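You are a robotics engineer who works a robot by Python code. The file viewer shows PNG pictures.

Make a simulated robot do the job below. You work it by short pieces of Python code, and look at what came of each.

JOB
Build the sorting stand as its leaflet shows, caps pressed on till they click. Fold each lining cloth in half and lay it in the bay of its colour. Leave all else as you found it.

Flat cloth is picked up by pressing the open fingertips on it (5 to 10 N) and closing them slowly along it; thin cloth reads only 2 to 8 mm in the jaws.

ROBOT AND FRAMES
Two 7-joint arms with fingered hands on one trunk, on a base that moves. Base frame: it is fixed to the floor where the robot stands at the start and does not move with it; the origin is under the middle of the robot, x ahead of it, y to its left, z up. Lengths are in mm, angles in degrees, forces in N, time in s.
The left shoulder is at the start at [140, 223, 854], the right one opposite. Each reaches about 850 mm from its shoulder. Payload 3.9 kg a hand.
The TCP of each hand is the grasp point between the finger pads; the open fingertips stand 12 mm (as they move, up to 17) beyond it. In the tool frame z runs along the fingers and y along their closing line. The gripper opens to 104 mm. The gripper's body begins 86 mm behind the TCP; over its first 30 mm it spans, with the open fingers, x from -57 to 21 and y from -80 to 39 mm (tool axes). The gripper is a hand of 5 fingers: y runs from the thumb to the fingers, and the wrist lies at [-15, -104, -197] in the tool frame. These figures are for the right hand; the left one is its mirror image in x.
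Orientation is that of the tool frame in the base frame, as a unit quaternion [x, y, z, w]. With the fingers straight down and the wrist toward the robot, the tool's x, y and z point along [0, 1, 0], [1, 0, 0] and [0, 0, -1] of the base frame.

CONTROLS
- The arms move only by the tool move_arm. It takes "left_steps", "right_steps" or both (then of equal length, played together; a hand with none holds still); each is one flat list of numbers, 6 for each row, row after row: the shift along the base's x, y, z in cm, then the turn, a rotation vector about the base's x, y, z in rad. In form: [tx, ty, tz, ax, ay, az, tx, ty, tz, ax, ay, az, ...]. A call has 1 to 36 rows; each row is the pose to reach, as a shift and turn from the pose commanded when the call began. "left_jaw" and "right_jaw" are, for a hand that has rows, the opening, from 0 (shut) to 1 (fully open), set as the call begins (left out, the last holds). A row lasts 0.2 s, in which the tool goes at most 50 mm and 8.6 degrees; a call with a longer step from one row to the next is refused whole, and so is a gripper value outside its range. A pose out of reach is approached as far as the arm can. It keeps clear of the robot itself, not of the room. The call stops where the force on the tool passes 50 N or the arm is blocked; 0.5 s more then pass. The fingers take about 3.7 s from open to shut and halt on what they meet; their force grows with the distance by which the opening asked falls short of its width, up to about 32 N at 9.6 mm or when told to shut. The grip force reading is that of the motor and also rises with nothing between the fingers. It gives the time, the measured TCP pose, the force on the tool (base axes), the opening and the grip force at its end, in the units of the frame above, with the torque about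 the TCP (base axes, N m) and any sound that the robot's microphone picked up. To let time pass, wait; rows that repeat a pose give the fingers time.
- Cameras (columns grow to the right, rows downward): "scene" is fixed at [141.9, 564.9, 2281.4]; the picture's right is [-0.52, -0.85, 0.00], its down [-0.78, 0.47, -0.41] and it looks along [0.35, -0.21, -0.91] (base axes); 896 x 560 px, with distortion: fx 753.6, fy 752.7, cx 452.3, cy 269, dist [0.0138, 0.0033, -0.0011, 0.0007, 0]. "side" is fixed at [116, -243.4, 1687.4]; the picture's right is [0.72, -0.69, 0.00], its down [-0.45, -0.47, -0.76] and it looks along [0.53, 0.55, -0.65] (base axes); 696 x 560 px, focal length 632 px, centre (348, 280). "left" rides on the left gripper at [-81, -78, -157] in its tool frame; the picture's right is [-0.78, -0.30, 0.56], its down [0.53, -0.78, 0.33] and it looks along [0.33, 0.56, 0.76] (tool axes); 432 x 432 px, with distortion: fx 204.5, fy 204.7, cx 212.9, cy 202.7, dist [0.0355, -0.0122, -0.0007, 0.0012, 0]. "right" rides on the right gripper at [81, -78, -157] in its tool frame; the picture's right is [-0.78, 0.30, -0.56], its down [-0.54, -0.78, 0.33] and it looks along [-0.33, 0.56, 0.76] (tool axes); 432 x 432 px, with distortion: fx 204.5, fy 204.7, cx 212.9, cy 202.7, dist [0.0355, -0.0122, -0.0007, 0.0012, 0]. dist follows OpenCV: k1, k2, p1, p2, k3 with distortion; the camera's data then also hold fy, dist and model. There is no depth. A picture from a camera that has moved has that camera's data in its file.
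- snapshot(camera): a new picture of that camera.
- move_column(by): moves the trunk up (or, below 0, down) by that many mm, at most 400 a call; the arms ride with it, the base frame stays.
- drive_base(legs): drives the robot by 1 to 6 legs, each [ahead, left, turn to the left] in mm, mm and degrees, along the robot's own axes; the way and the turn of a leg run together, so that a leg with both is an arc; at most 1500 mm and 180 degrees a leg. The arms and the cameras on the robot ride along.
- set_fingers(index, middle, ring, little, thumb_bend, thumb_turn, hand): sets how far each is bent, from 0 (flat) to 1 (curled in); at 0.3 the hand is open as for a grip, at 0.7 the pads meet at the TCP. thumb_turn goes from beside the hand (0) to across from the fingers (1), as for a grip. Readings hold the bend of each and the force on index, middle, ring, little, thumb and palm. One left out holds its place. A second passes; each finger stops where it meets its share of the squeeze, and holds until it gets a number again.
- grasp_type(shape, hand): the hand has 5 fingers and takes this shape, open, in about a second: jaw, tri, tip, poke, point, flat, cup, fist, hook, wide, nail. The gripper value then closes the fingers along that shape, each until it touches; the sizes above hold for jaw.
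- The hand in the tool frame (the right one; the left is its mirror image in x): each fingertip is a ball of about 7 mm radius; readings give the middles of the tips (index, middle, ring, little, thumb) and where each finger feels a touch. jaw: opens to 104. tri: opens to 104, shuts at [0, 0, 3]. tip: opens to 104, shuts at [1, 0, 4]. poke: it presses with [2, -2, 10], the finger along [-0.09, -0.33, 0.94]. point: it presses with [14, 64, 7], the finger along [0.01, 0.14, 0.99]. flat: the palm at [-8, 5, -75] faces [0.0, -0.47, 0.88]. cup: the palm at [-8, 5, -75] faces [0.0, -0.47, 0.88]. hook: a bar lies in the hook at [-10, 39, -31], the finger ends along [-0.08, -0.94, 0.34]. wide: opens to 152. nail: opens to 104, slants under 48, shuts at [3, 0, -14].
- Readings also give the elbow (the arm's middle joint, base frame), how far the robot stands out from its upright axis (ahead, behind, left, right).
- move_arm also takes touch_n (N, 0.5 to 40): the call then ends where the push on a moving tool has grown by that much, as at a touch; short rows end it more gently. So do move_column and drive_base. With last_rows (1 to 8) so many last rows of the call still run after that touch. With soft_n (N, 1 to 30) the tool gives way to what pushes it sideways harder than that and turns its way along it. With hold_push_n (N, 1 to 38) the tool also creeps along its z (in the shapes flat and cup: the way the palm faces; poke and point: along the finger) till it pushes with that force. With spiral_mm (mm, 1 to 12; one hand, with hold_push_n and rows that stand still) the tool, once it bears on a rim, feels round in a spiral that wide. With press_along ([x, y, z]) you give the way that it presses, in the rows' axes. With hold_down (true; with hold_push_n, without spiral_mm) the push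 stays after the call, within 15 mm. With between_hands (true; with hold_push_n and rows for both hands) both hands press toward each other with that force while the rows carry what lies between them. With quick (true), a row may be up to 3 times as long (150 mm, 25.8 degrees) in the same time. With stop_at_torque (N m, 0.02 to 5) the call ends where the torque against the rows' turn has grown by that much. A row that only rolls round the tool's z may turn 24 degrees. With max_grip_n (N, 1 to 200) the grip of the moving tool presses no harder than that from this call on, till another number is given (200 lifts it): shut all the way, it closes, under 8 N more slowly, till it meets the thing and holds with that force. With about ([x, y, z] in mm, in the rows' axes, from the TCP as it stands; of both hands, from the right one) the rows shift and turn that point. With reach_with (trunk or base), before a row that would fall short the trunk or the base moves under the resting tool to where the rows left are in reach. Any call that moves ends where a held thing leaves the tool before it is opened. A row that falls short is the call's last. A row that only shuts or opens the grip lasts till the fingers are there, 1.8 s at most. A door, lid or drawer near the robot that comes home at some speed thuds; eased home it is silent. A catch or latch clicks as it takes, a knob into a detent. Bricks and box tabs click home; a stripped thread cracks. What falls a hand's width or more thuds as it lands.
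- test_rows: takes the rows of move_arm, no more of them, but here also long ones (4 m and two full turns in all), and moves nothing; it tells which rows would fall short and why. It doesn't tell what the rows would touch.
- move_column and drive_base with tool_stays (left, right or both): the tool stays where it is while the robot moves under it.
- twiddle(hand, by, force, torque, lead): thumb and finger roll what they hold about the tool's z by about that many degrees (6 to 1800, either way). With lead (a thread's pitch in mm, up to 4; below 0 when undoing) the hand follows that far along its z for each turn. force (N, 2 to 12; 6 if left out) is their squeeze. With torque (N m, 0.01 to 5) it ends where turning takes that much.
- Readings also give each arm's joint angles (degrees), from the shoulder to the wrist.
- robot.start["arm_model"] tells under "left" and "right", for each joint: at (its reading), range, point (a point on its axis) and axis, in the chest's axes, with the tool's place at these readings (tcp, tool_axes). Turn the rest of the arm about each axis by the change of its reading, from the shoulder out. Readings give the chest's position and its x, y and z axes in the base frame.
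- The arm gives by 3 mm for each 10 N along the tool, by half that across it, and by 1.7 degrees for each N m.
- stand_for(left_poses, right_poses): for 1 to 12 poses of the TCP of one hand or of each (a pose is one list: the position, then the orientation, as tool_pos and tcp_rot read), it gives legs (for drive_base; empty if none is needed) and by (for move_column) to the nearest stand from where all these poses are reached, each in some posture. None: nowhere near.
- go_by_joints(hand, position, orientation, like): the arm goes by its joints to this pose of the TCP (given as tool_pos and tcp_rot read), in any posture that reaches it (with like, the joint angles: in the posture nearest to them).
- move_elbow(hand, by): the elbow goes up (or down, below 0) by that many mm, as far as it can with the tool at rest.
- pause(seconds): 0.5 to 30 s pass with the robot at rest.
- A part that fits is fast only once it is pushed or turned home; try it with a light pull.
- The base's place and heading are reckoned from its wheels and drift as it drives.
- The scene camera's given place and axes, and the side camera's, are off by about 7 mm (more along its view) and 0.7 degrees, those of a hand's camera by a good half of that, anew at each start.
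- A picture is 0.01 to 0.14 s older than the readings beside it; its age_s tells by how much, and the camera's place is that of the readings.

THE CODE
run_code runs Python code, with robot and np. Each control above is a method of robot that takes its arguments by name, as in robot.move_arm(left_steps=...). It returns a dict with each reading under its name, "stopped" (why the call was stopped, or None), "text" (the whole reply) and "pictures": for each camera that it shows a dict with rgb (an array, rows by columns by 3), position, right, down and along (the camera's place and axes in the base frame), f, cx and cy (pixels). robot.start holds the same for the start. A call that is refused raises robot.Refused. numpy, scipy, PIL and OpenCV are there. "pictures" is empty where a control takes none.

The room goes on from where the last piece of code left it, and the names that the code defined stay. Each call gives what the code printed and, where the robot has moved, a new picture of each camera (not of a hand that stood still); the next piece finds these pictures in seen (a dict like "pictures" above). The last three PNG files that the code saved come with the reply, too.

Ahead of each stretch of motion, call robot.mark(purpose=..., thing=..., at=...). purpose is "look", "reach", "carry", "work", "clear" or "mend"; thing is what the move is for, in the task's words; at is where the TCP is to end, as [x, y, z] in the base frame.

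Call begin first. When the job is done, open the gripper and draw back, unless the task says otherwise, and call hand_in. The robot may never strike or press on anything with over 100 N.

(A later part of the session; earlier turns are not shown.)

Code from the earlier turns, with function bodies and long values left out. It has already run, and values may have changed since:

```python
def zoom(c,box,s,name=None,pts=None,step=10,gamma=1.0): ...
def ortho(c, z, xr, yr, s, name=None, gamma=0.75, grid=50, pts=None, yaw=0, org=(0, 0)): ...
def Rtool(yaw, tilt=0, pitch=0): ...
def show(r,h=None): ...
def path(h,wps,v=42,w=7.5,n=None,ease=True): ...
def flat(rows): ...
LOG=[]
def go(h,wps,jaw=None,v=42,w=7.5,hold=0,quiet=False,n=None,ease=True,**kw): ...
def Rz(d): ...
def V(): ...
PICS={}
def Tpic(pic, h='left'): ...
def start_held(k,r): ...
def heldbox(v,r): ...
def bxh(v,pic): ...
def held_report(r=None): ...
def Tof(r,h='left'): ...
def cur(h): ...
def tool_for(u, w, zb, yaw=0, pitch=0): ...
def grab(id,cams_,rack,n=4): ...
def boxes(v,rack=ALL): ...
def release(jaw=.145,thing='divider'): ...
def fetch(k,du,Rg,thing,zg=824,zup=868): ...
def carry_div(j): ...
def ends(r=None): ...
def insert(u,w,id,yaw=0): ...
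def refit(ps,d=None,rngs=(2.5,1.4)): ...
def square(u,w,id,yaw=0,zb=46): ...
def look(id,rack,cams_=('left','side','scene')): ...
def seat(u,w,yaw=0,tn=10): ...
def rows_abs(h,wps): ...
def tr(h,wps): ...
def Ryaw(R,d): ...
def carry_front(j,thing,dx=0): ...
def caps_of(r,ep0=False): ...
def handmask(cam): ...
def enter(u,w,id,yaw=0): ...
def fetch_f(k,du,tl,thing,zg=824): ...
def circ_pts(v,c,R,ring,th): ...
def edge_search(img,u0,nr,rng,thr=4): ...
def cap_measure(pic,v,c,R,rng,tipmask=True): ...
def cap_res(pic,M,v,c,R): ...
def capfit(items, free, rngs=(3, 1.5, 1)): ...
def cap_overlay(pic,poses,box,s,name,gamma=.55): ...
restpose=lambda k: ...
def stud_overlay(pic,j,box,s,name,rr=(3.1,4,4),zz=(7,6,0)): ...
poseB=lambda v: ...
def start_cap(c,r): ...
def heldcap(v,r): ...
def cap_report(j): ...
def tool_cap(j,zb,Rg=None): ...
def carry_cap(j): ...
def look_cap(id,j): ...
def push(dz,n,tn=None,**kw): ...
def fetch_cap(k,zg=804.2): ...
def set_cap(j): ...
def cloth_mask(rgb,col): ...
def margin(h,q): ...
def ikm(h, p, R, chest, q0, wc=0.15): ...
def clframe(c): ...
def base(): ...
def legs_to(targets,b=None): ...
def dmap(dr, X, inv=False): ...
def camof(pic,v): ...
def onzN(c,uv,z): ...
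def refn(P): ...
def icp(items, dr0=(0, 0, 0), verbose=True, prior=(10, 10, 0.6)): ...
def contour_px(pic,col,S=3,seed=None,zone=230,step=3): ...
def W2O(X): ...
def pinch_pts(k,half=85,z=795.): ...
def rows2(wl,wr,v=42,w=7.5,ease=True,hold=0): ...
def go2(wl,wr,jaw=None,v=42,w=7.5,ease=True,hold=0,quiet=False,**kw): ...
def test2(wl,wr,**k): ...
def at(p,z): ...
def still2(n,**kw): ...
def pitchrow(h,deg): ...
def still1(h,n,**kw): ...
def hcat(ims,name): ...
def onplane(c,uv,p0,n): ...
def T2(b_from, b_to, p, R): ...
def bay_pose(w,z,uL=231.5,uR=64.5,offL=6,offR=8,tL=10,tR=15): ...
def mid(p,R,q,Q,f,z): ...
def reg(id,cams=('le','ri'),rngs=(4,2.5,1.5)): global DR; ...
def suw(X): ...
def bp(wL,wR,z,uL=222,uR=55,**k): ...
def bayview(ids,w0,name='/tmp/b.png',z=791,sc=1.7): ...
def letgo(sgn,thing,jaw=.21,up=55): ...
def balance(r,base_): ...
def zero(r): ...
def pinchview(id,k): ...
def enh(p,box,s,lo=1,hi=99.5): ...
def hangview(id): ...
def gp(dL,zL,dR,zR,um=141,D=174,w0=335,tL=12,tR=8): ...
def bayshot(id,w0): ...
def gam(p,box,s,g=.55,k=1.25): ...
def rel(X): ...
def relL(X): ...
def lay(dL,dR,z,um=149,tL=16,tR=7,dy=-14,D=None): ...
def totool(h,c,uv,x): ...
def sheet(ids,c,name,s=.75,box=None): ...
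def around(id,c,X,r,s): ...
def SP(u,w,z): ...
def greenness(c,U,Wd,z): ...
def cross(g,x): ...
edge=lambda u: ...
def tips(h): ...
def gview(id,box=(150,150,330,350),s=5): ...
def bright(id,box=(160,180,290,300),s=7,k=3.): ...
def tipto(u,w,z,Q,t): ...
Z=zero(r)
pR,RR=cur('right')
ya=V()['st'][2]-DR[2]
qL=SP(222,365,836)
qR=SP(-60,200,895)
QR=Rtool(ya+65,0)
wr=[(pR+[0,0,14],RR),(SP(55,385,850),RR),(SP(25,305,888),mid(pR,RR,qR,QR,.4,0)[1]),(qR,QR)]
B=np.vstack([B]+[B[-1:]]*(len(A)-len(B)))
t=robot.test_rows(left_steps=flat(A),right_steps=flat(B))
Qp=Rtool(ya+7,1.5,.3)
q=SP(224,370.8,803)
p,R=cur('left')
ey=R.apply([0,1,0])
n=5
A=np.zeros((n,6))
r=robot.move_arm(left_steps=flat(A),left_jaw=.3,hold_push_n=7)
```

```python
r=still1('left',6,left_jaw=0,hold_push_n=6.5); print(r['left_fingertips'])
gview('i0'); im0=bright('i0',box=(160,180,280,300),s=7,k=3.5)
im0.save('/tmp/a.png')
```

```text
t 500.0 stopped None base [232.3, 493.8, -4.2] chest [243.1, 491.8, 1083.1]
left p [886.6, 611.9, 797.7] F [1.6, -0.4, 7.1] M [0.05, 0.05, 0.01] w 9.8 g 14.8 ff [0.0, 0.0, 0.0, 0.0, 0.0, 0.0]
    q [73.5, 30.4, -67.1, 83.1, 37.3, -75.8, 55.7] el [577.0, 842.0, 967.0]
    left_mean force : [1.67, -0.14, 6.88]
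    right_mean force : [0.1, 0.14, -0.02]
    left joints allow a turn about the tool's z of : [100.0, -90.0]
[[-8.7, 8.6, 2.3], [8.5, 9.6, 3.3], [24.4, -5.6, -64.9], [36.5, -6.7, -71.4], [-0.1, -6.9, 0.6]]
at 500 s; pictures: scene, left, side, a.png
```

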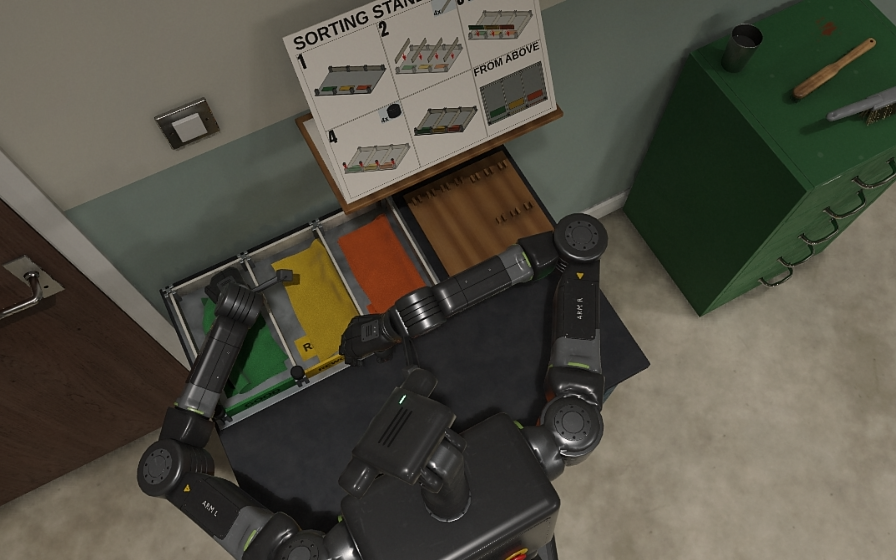

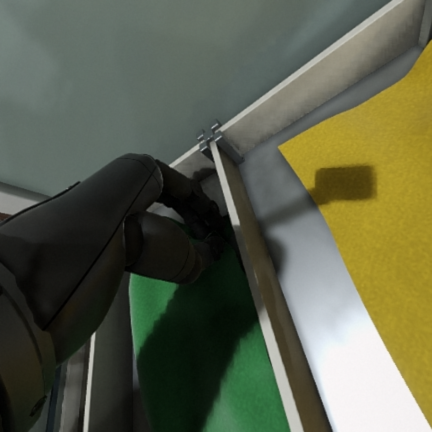

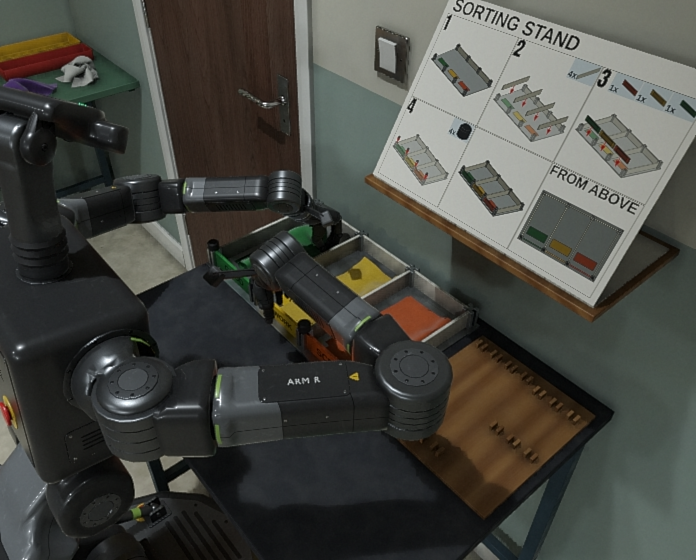

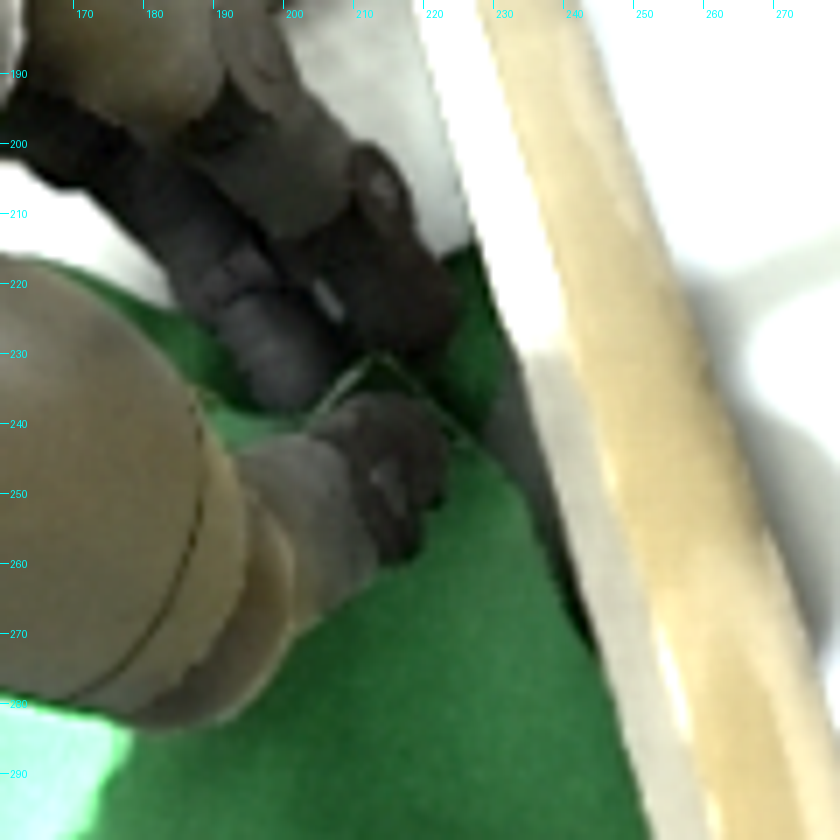

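```python
zs=np.array([3,8,15,24,35,47,58]); A=np.zeros((len(zs),6)); A[:,2]=zs/10; A[:,:3]+=np.outer((zs/58.)**2,Rz(ya)@[0,2.2,0])
robot.mark(purpose='mend',thing='green lining cloth',at=[float(x) for x in cur('left')[0]+A[-1,:3]*10])
r=robot.move_arm(left_steps=flat(A)); LOG.append(r); show(r,'left'); print(r['left_fingertips'])
gview('i1')
hcat([bright('i1',box=(140,160,340,400),s=3.7,k=2.2),zoom(PICS['i1si']['pic'],(220,175,370,305),6,None,step=10,gamma=.55)],'/tmp/a.png')
bayview(['i1le','i1sc','i1ri'],332,'/tmp/b.png',sc=2.4)
```

```text
t 501.8 stopped None base [232.3, 493.8, -4.2] chest [243.8, 492.1, 1083.1]
left p [886.8, 634.2, 852.1] F [0.1, -0.4, -0.1] M [0.07, 0.01, 0.01] w 6.1 g 15.2 ff [0.1, 0.0, 0.1, 0.0, 0.1, 0.0]
    q [77.5, 33.4, -63.7, 85.7, 42.0, -80.9, 51.8] el [578.0, 857.0, 990.0]
    left joints allow a turn about the tool's z of : [100.0, -100.0]
[[-8.2, 6.7, 3.7], [9.7, 7.7, 2.8], [24.4, -5.6, -64.9], [36.5, -6.7, -71.4], [-0.2, -3.3, 1.2]]
at 502 s; pictures: scene, left, side, a.png, b.png
```

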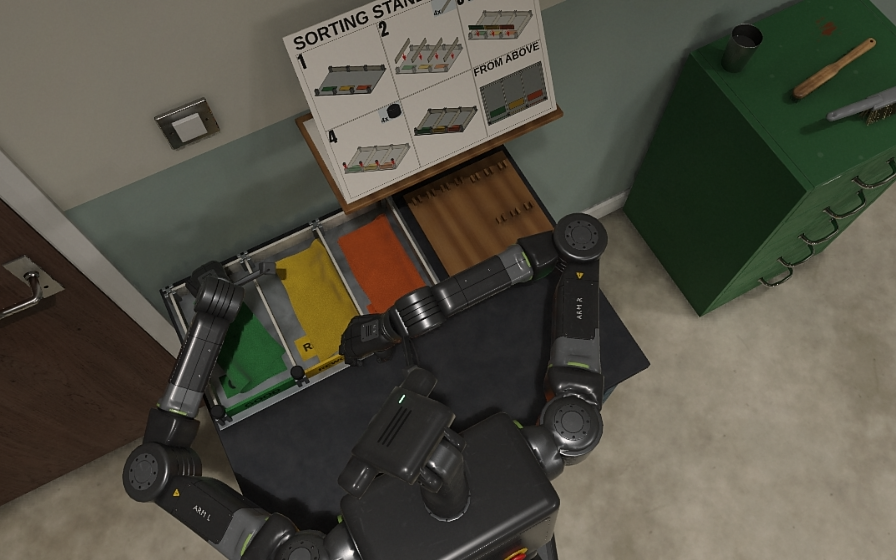

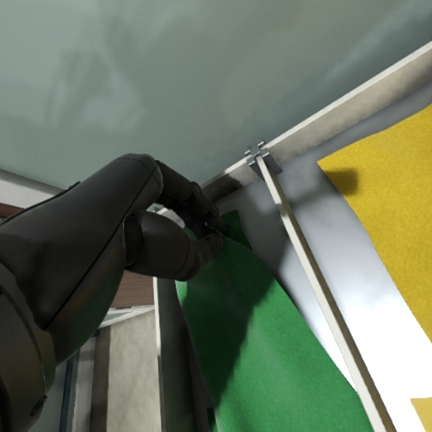

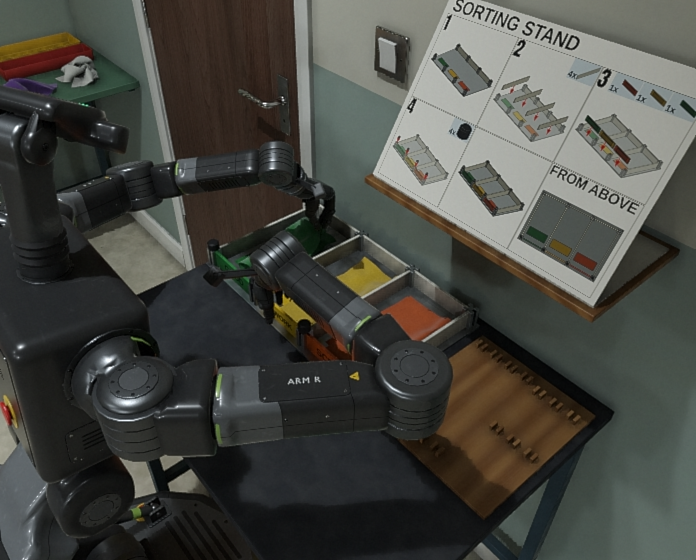

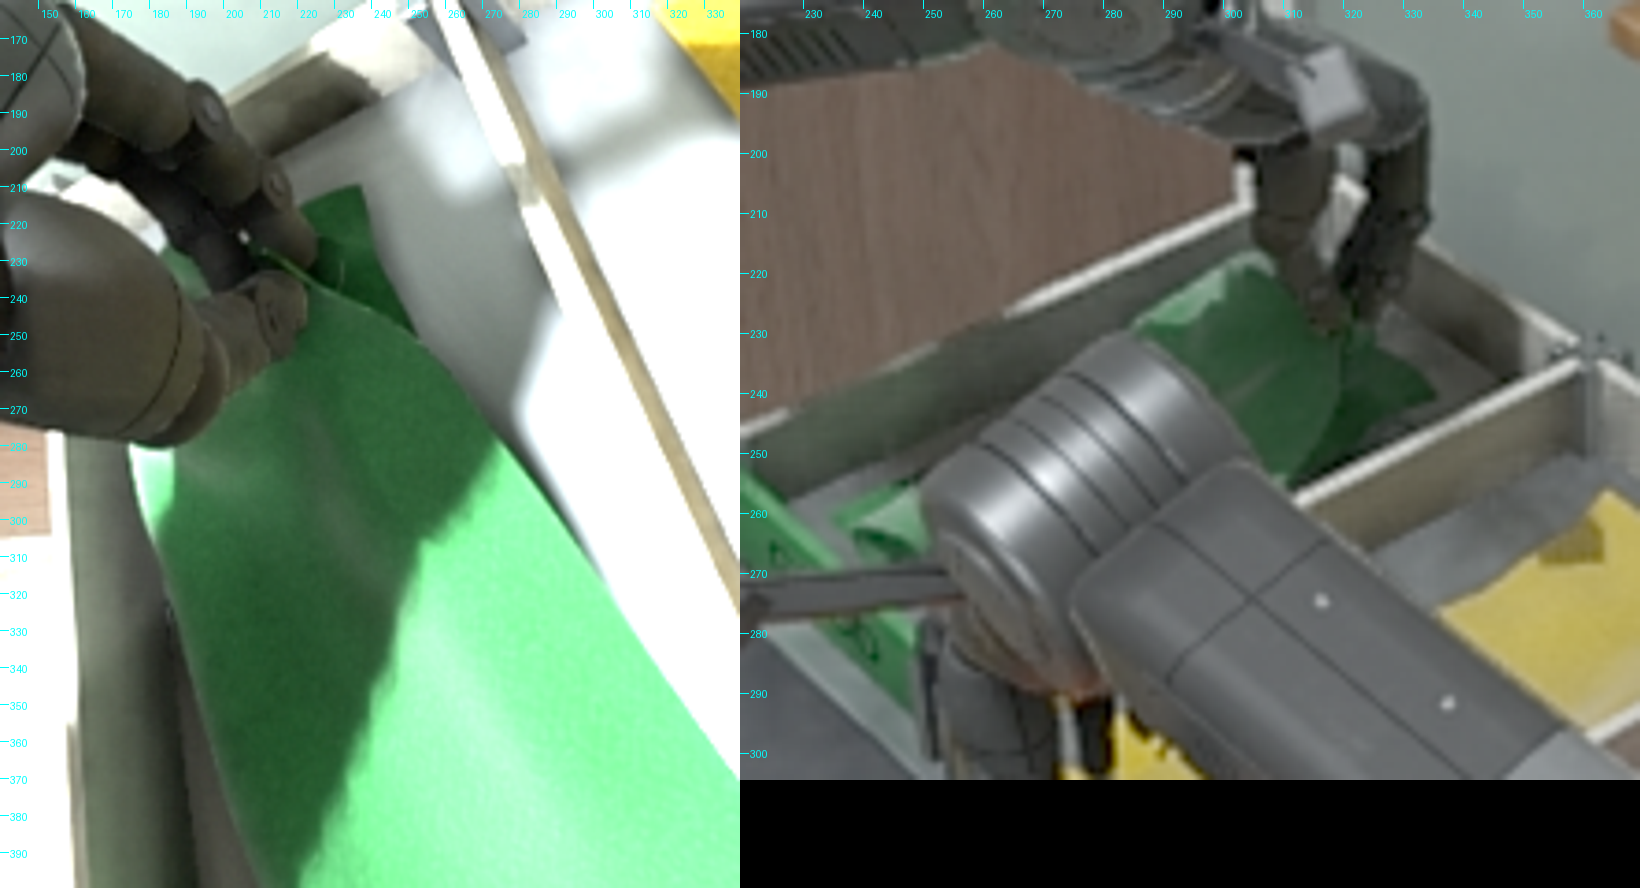

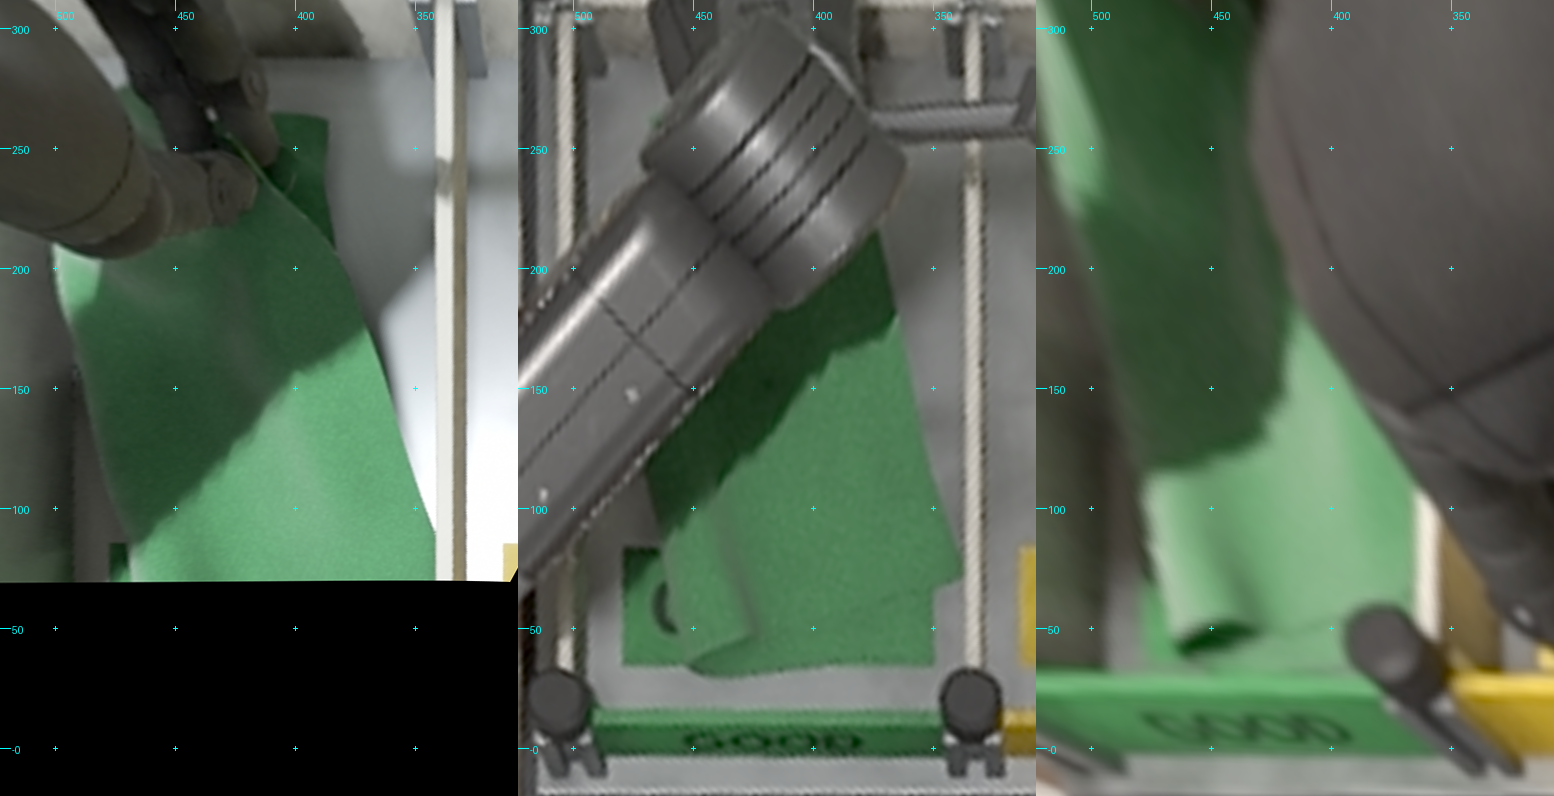

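```python
print(cur('left'), cur('right'), base())
```

```text
(array([886.8, 634.2, 852.1]), Rotation.from_matrix(array([[-0.05,  1.  , -0.01],
                            [ 1.  ,  0.05,  0.02],
                            [ 0.02, -0.01, -1.  ]]))) (array([599.1, 461.2, 890.3]), Rotation.from_matrix(array([[-0.87,  0.48, -0.  ],
                            [ 0.48,  0.87,  0.  ],
                            [ 0.  ,  0.  , -1.  ]]))) [232.3 493.8  -4.2]
at 502 s; pictures: none, as the robot has not moved
```

```python
gview('j0')
from PIL import Image
hcat([bright('j0',(120,130,330,340),4,2.2)],'/tmp/a.png')
bayview(['j0le','j0sc','j0ri'],332,'/tmp/b.png',sc=2.6)
Image.fromarray(np.asarray(PICS['j0sc']['pic']['rgb']).astype(np.uint8)).save('/tmp/c.png')
print(tips('left'))
```

```text
[[222.08 384.91 848.2 ]
 [220.95 402.78 849.45]
 [206.52 414.47 917.51]
 [204.04 426.22 924.26]
 [211.22 391.61 850.91]]
at 502 s; pictures: a.png, b.png, c.png
```

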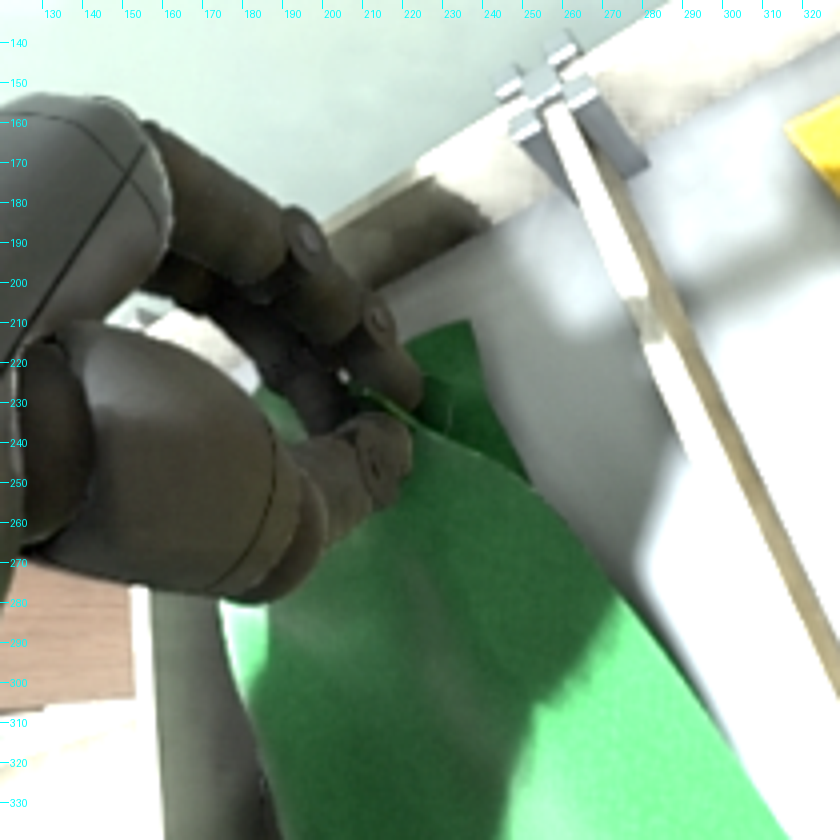

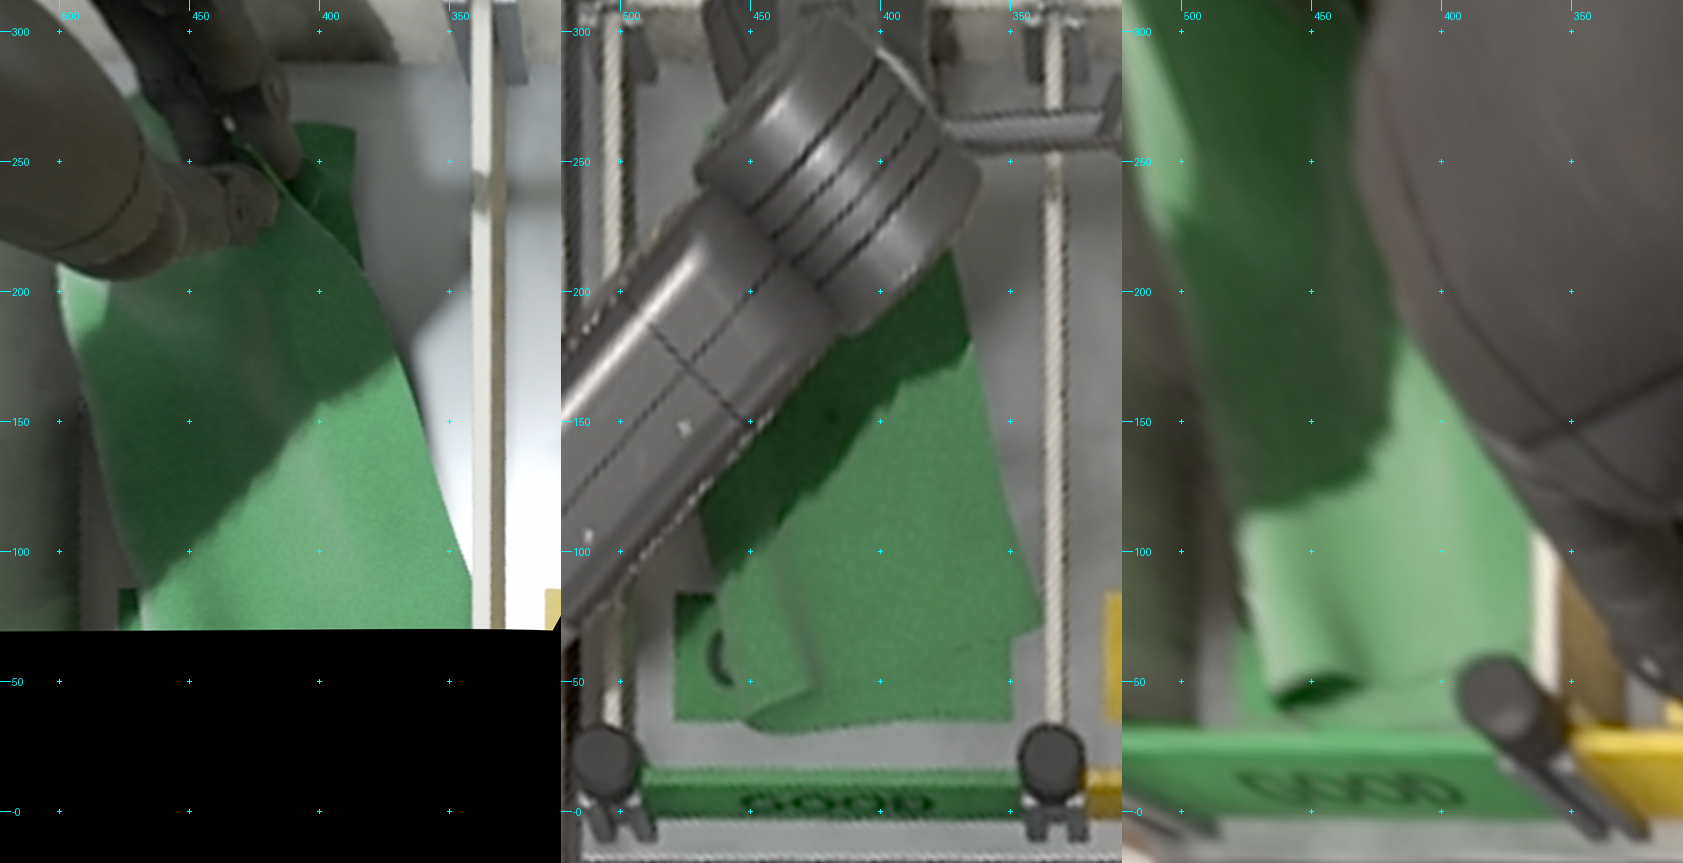

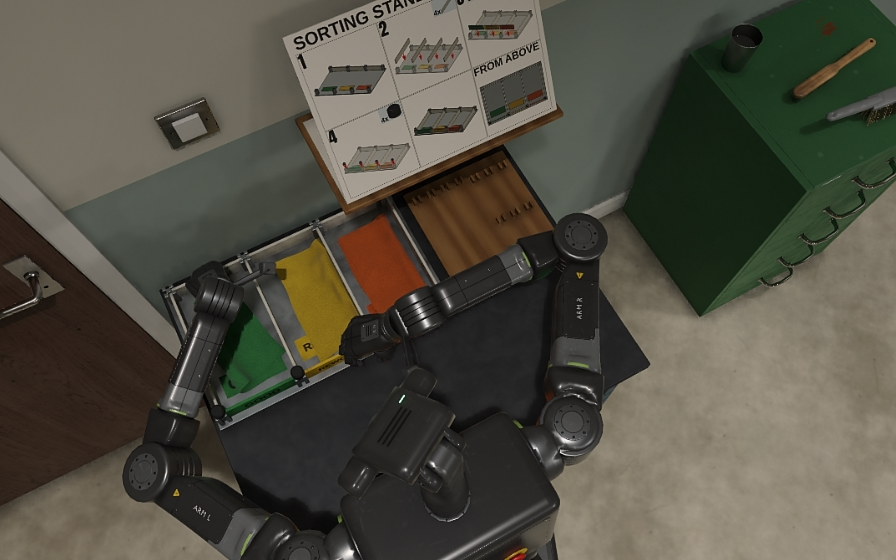

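```python
v=V(); s=v['st']
a=ortho(camof(PICS['j0sc'],v),791,(-10,130),(325,510),5,None,yaw=np.radians(s[2]),org=s[:2],gamma=.7)
b=ortho(camof(PICS['j0ri'],v),791,(-10,130),(325,510),5,None,yaw=np.radians(s[2]),org=s[:2],gamma=.9)
hcat([a,b],'/tmp/a.png')
Image.fromarray(np.asarray(PICS['j0si']['pic']['rgb']).astype(np.uint8)).resize((1392,1120)).save('/tmp/b.png')
Image.fromarray(np.asarray(PICS['j0ri']['pic']['rgb']).astype(np.uint8)).resize((1296,1296),Image.BICUBIC).save('/tmp/c.png')
```

```text
at 502 s; pictures: a.png, b.png, c.png
```

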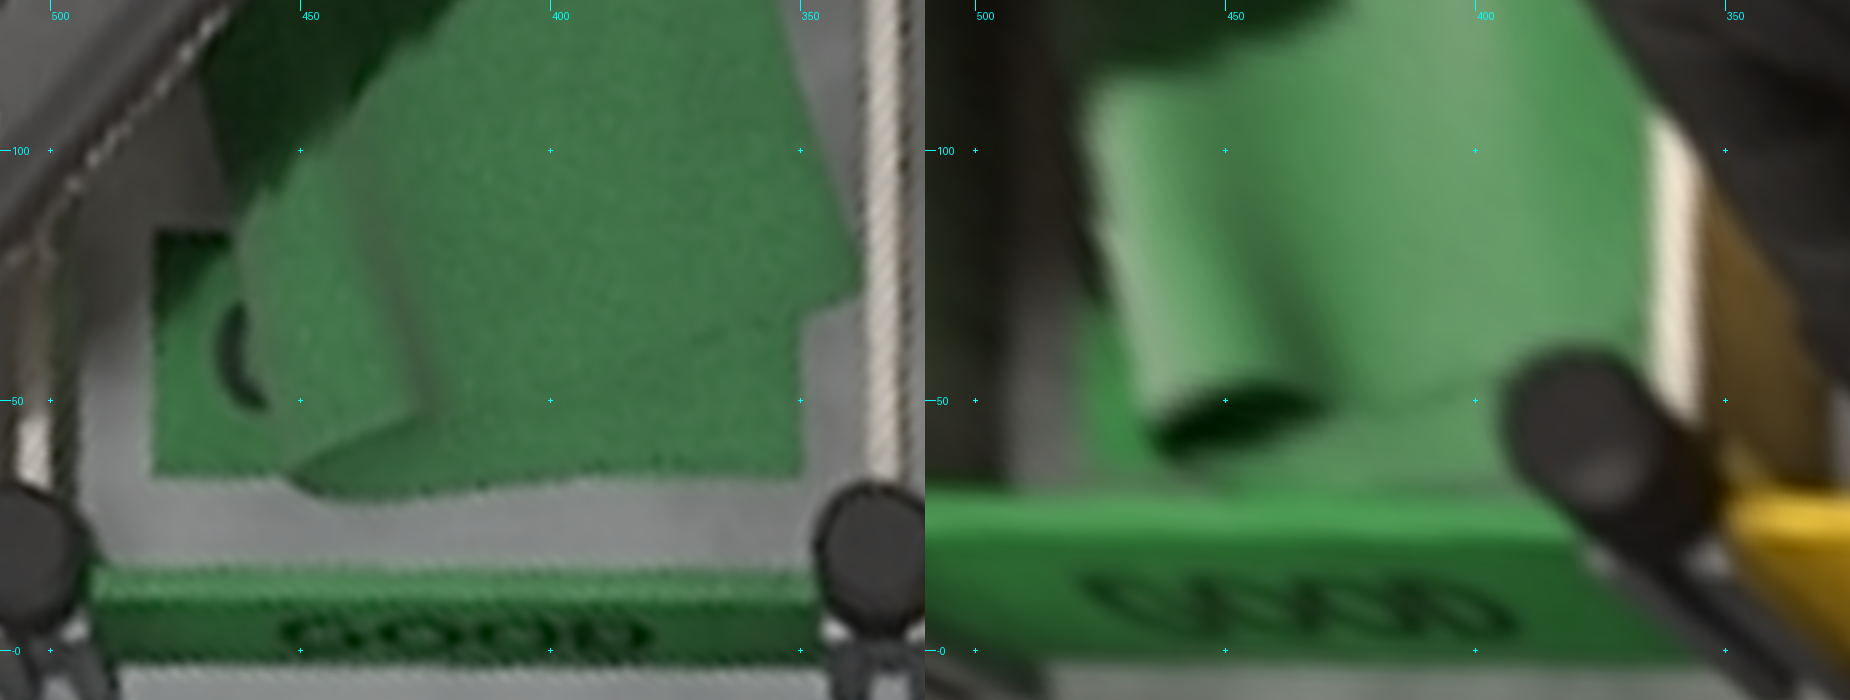

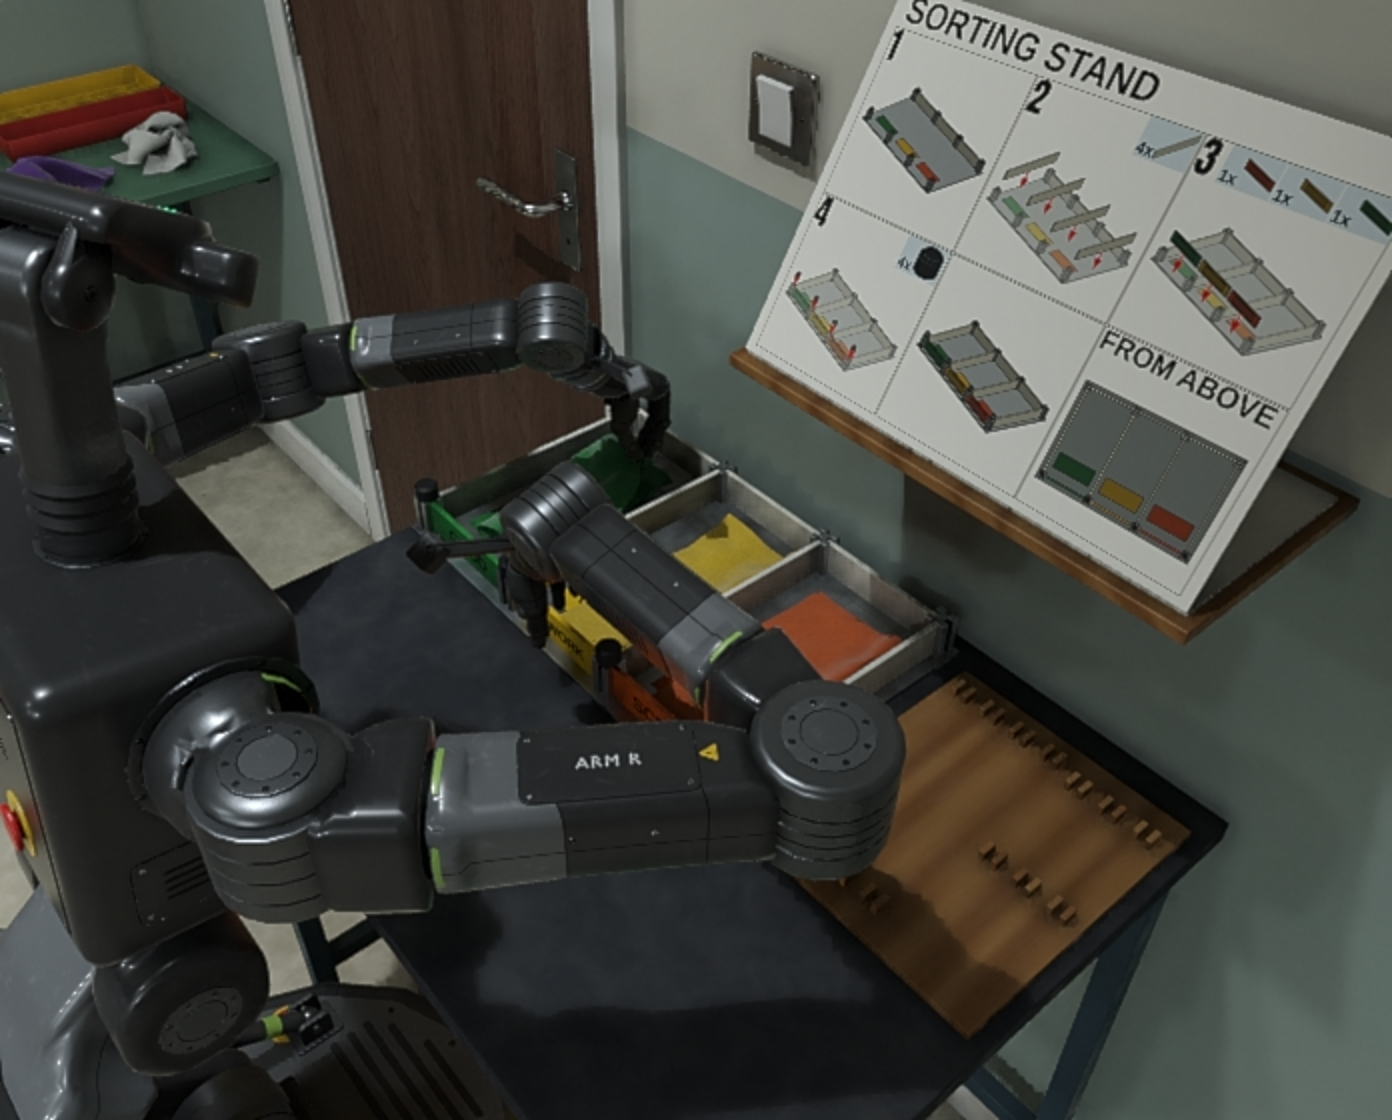

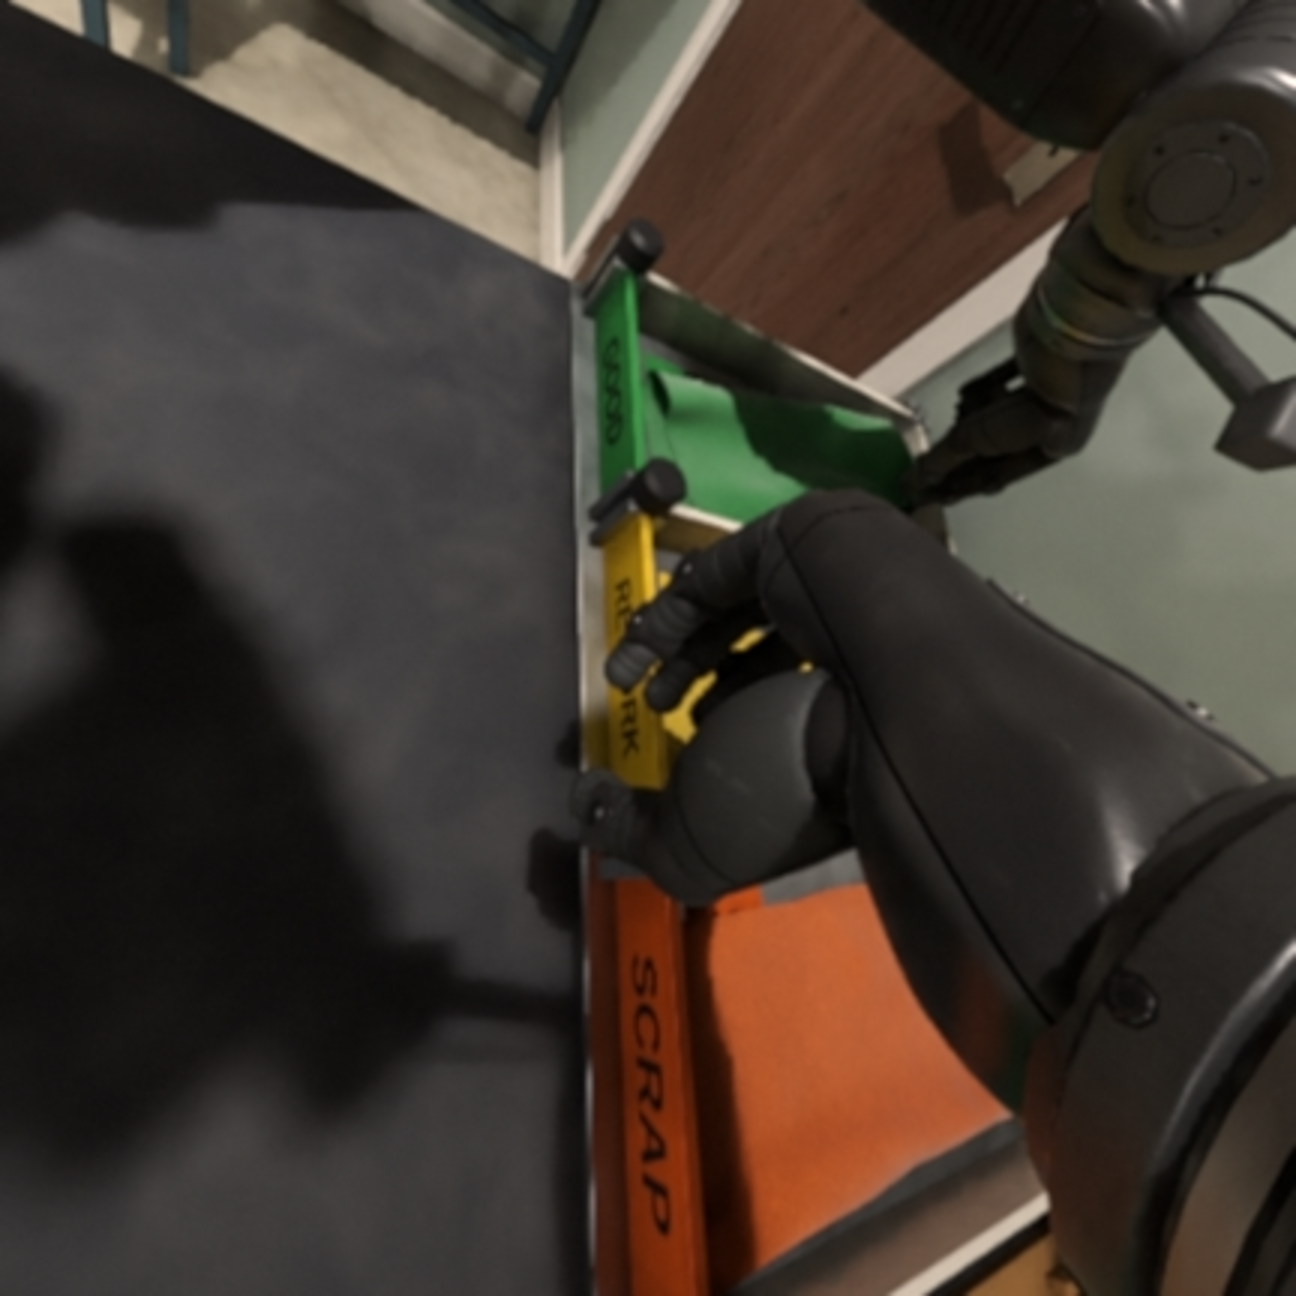

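```python
p,R=cur('left')
tgt=SP(152,420,925)
robot.mark(purpose='mend',thing='green lining cloth: draw the tuck out of the fold',at=[float(x) for x in tgt])
r=go('left',[(SP(188,404,892),R),(tgt,R)],v=18)
gview('j1')
hcat([zoom(PICS['j1le']['pic'],(100,120,400,420),3,None,step=20,gamma=.5)],'/tmp/a.png')
bayview(['j1le','j1sc','j1ri'],332,'/tmp/b.png',sc=2.6)
zoom(PICS['j1si']['pic'],(180,130,400,330),5,'/tmp/c.png',step=20,gamma=.6)
```

```text
t 504.0 stopped None base [232.3, 493.8, -4.2] chest [244.1, 492.3, 1082.2]
left p [826.4, 666.5, 924.7] F [0.4, -0.3, -0.2] M [0.04, 0.03, 0.0] w 6.1 g 14.9 ff [0.0, 0.0, 0.0, 0.1, 0.1, 0.0]
    q [81.6, 42.8, -59.5, 102.0, 49.8, -92.3, 54.2] el [557.0, 903.0, 1018.0]
    left joints allow a turn about the tool's z of : [140.0, -130.0]
at 504 s; pictures: scene, left, side, a.png, b.png, c.png
```

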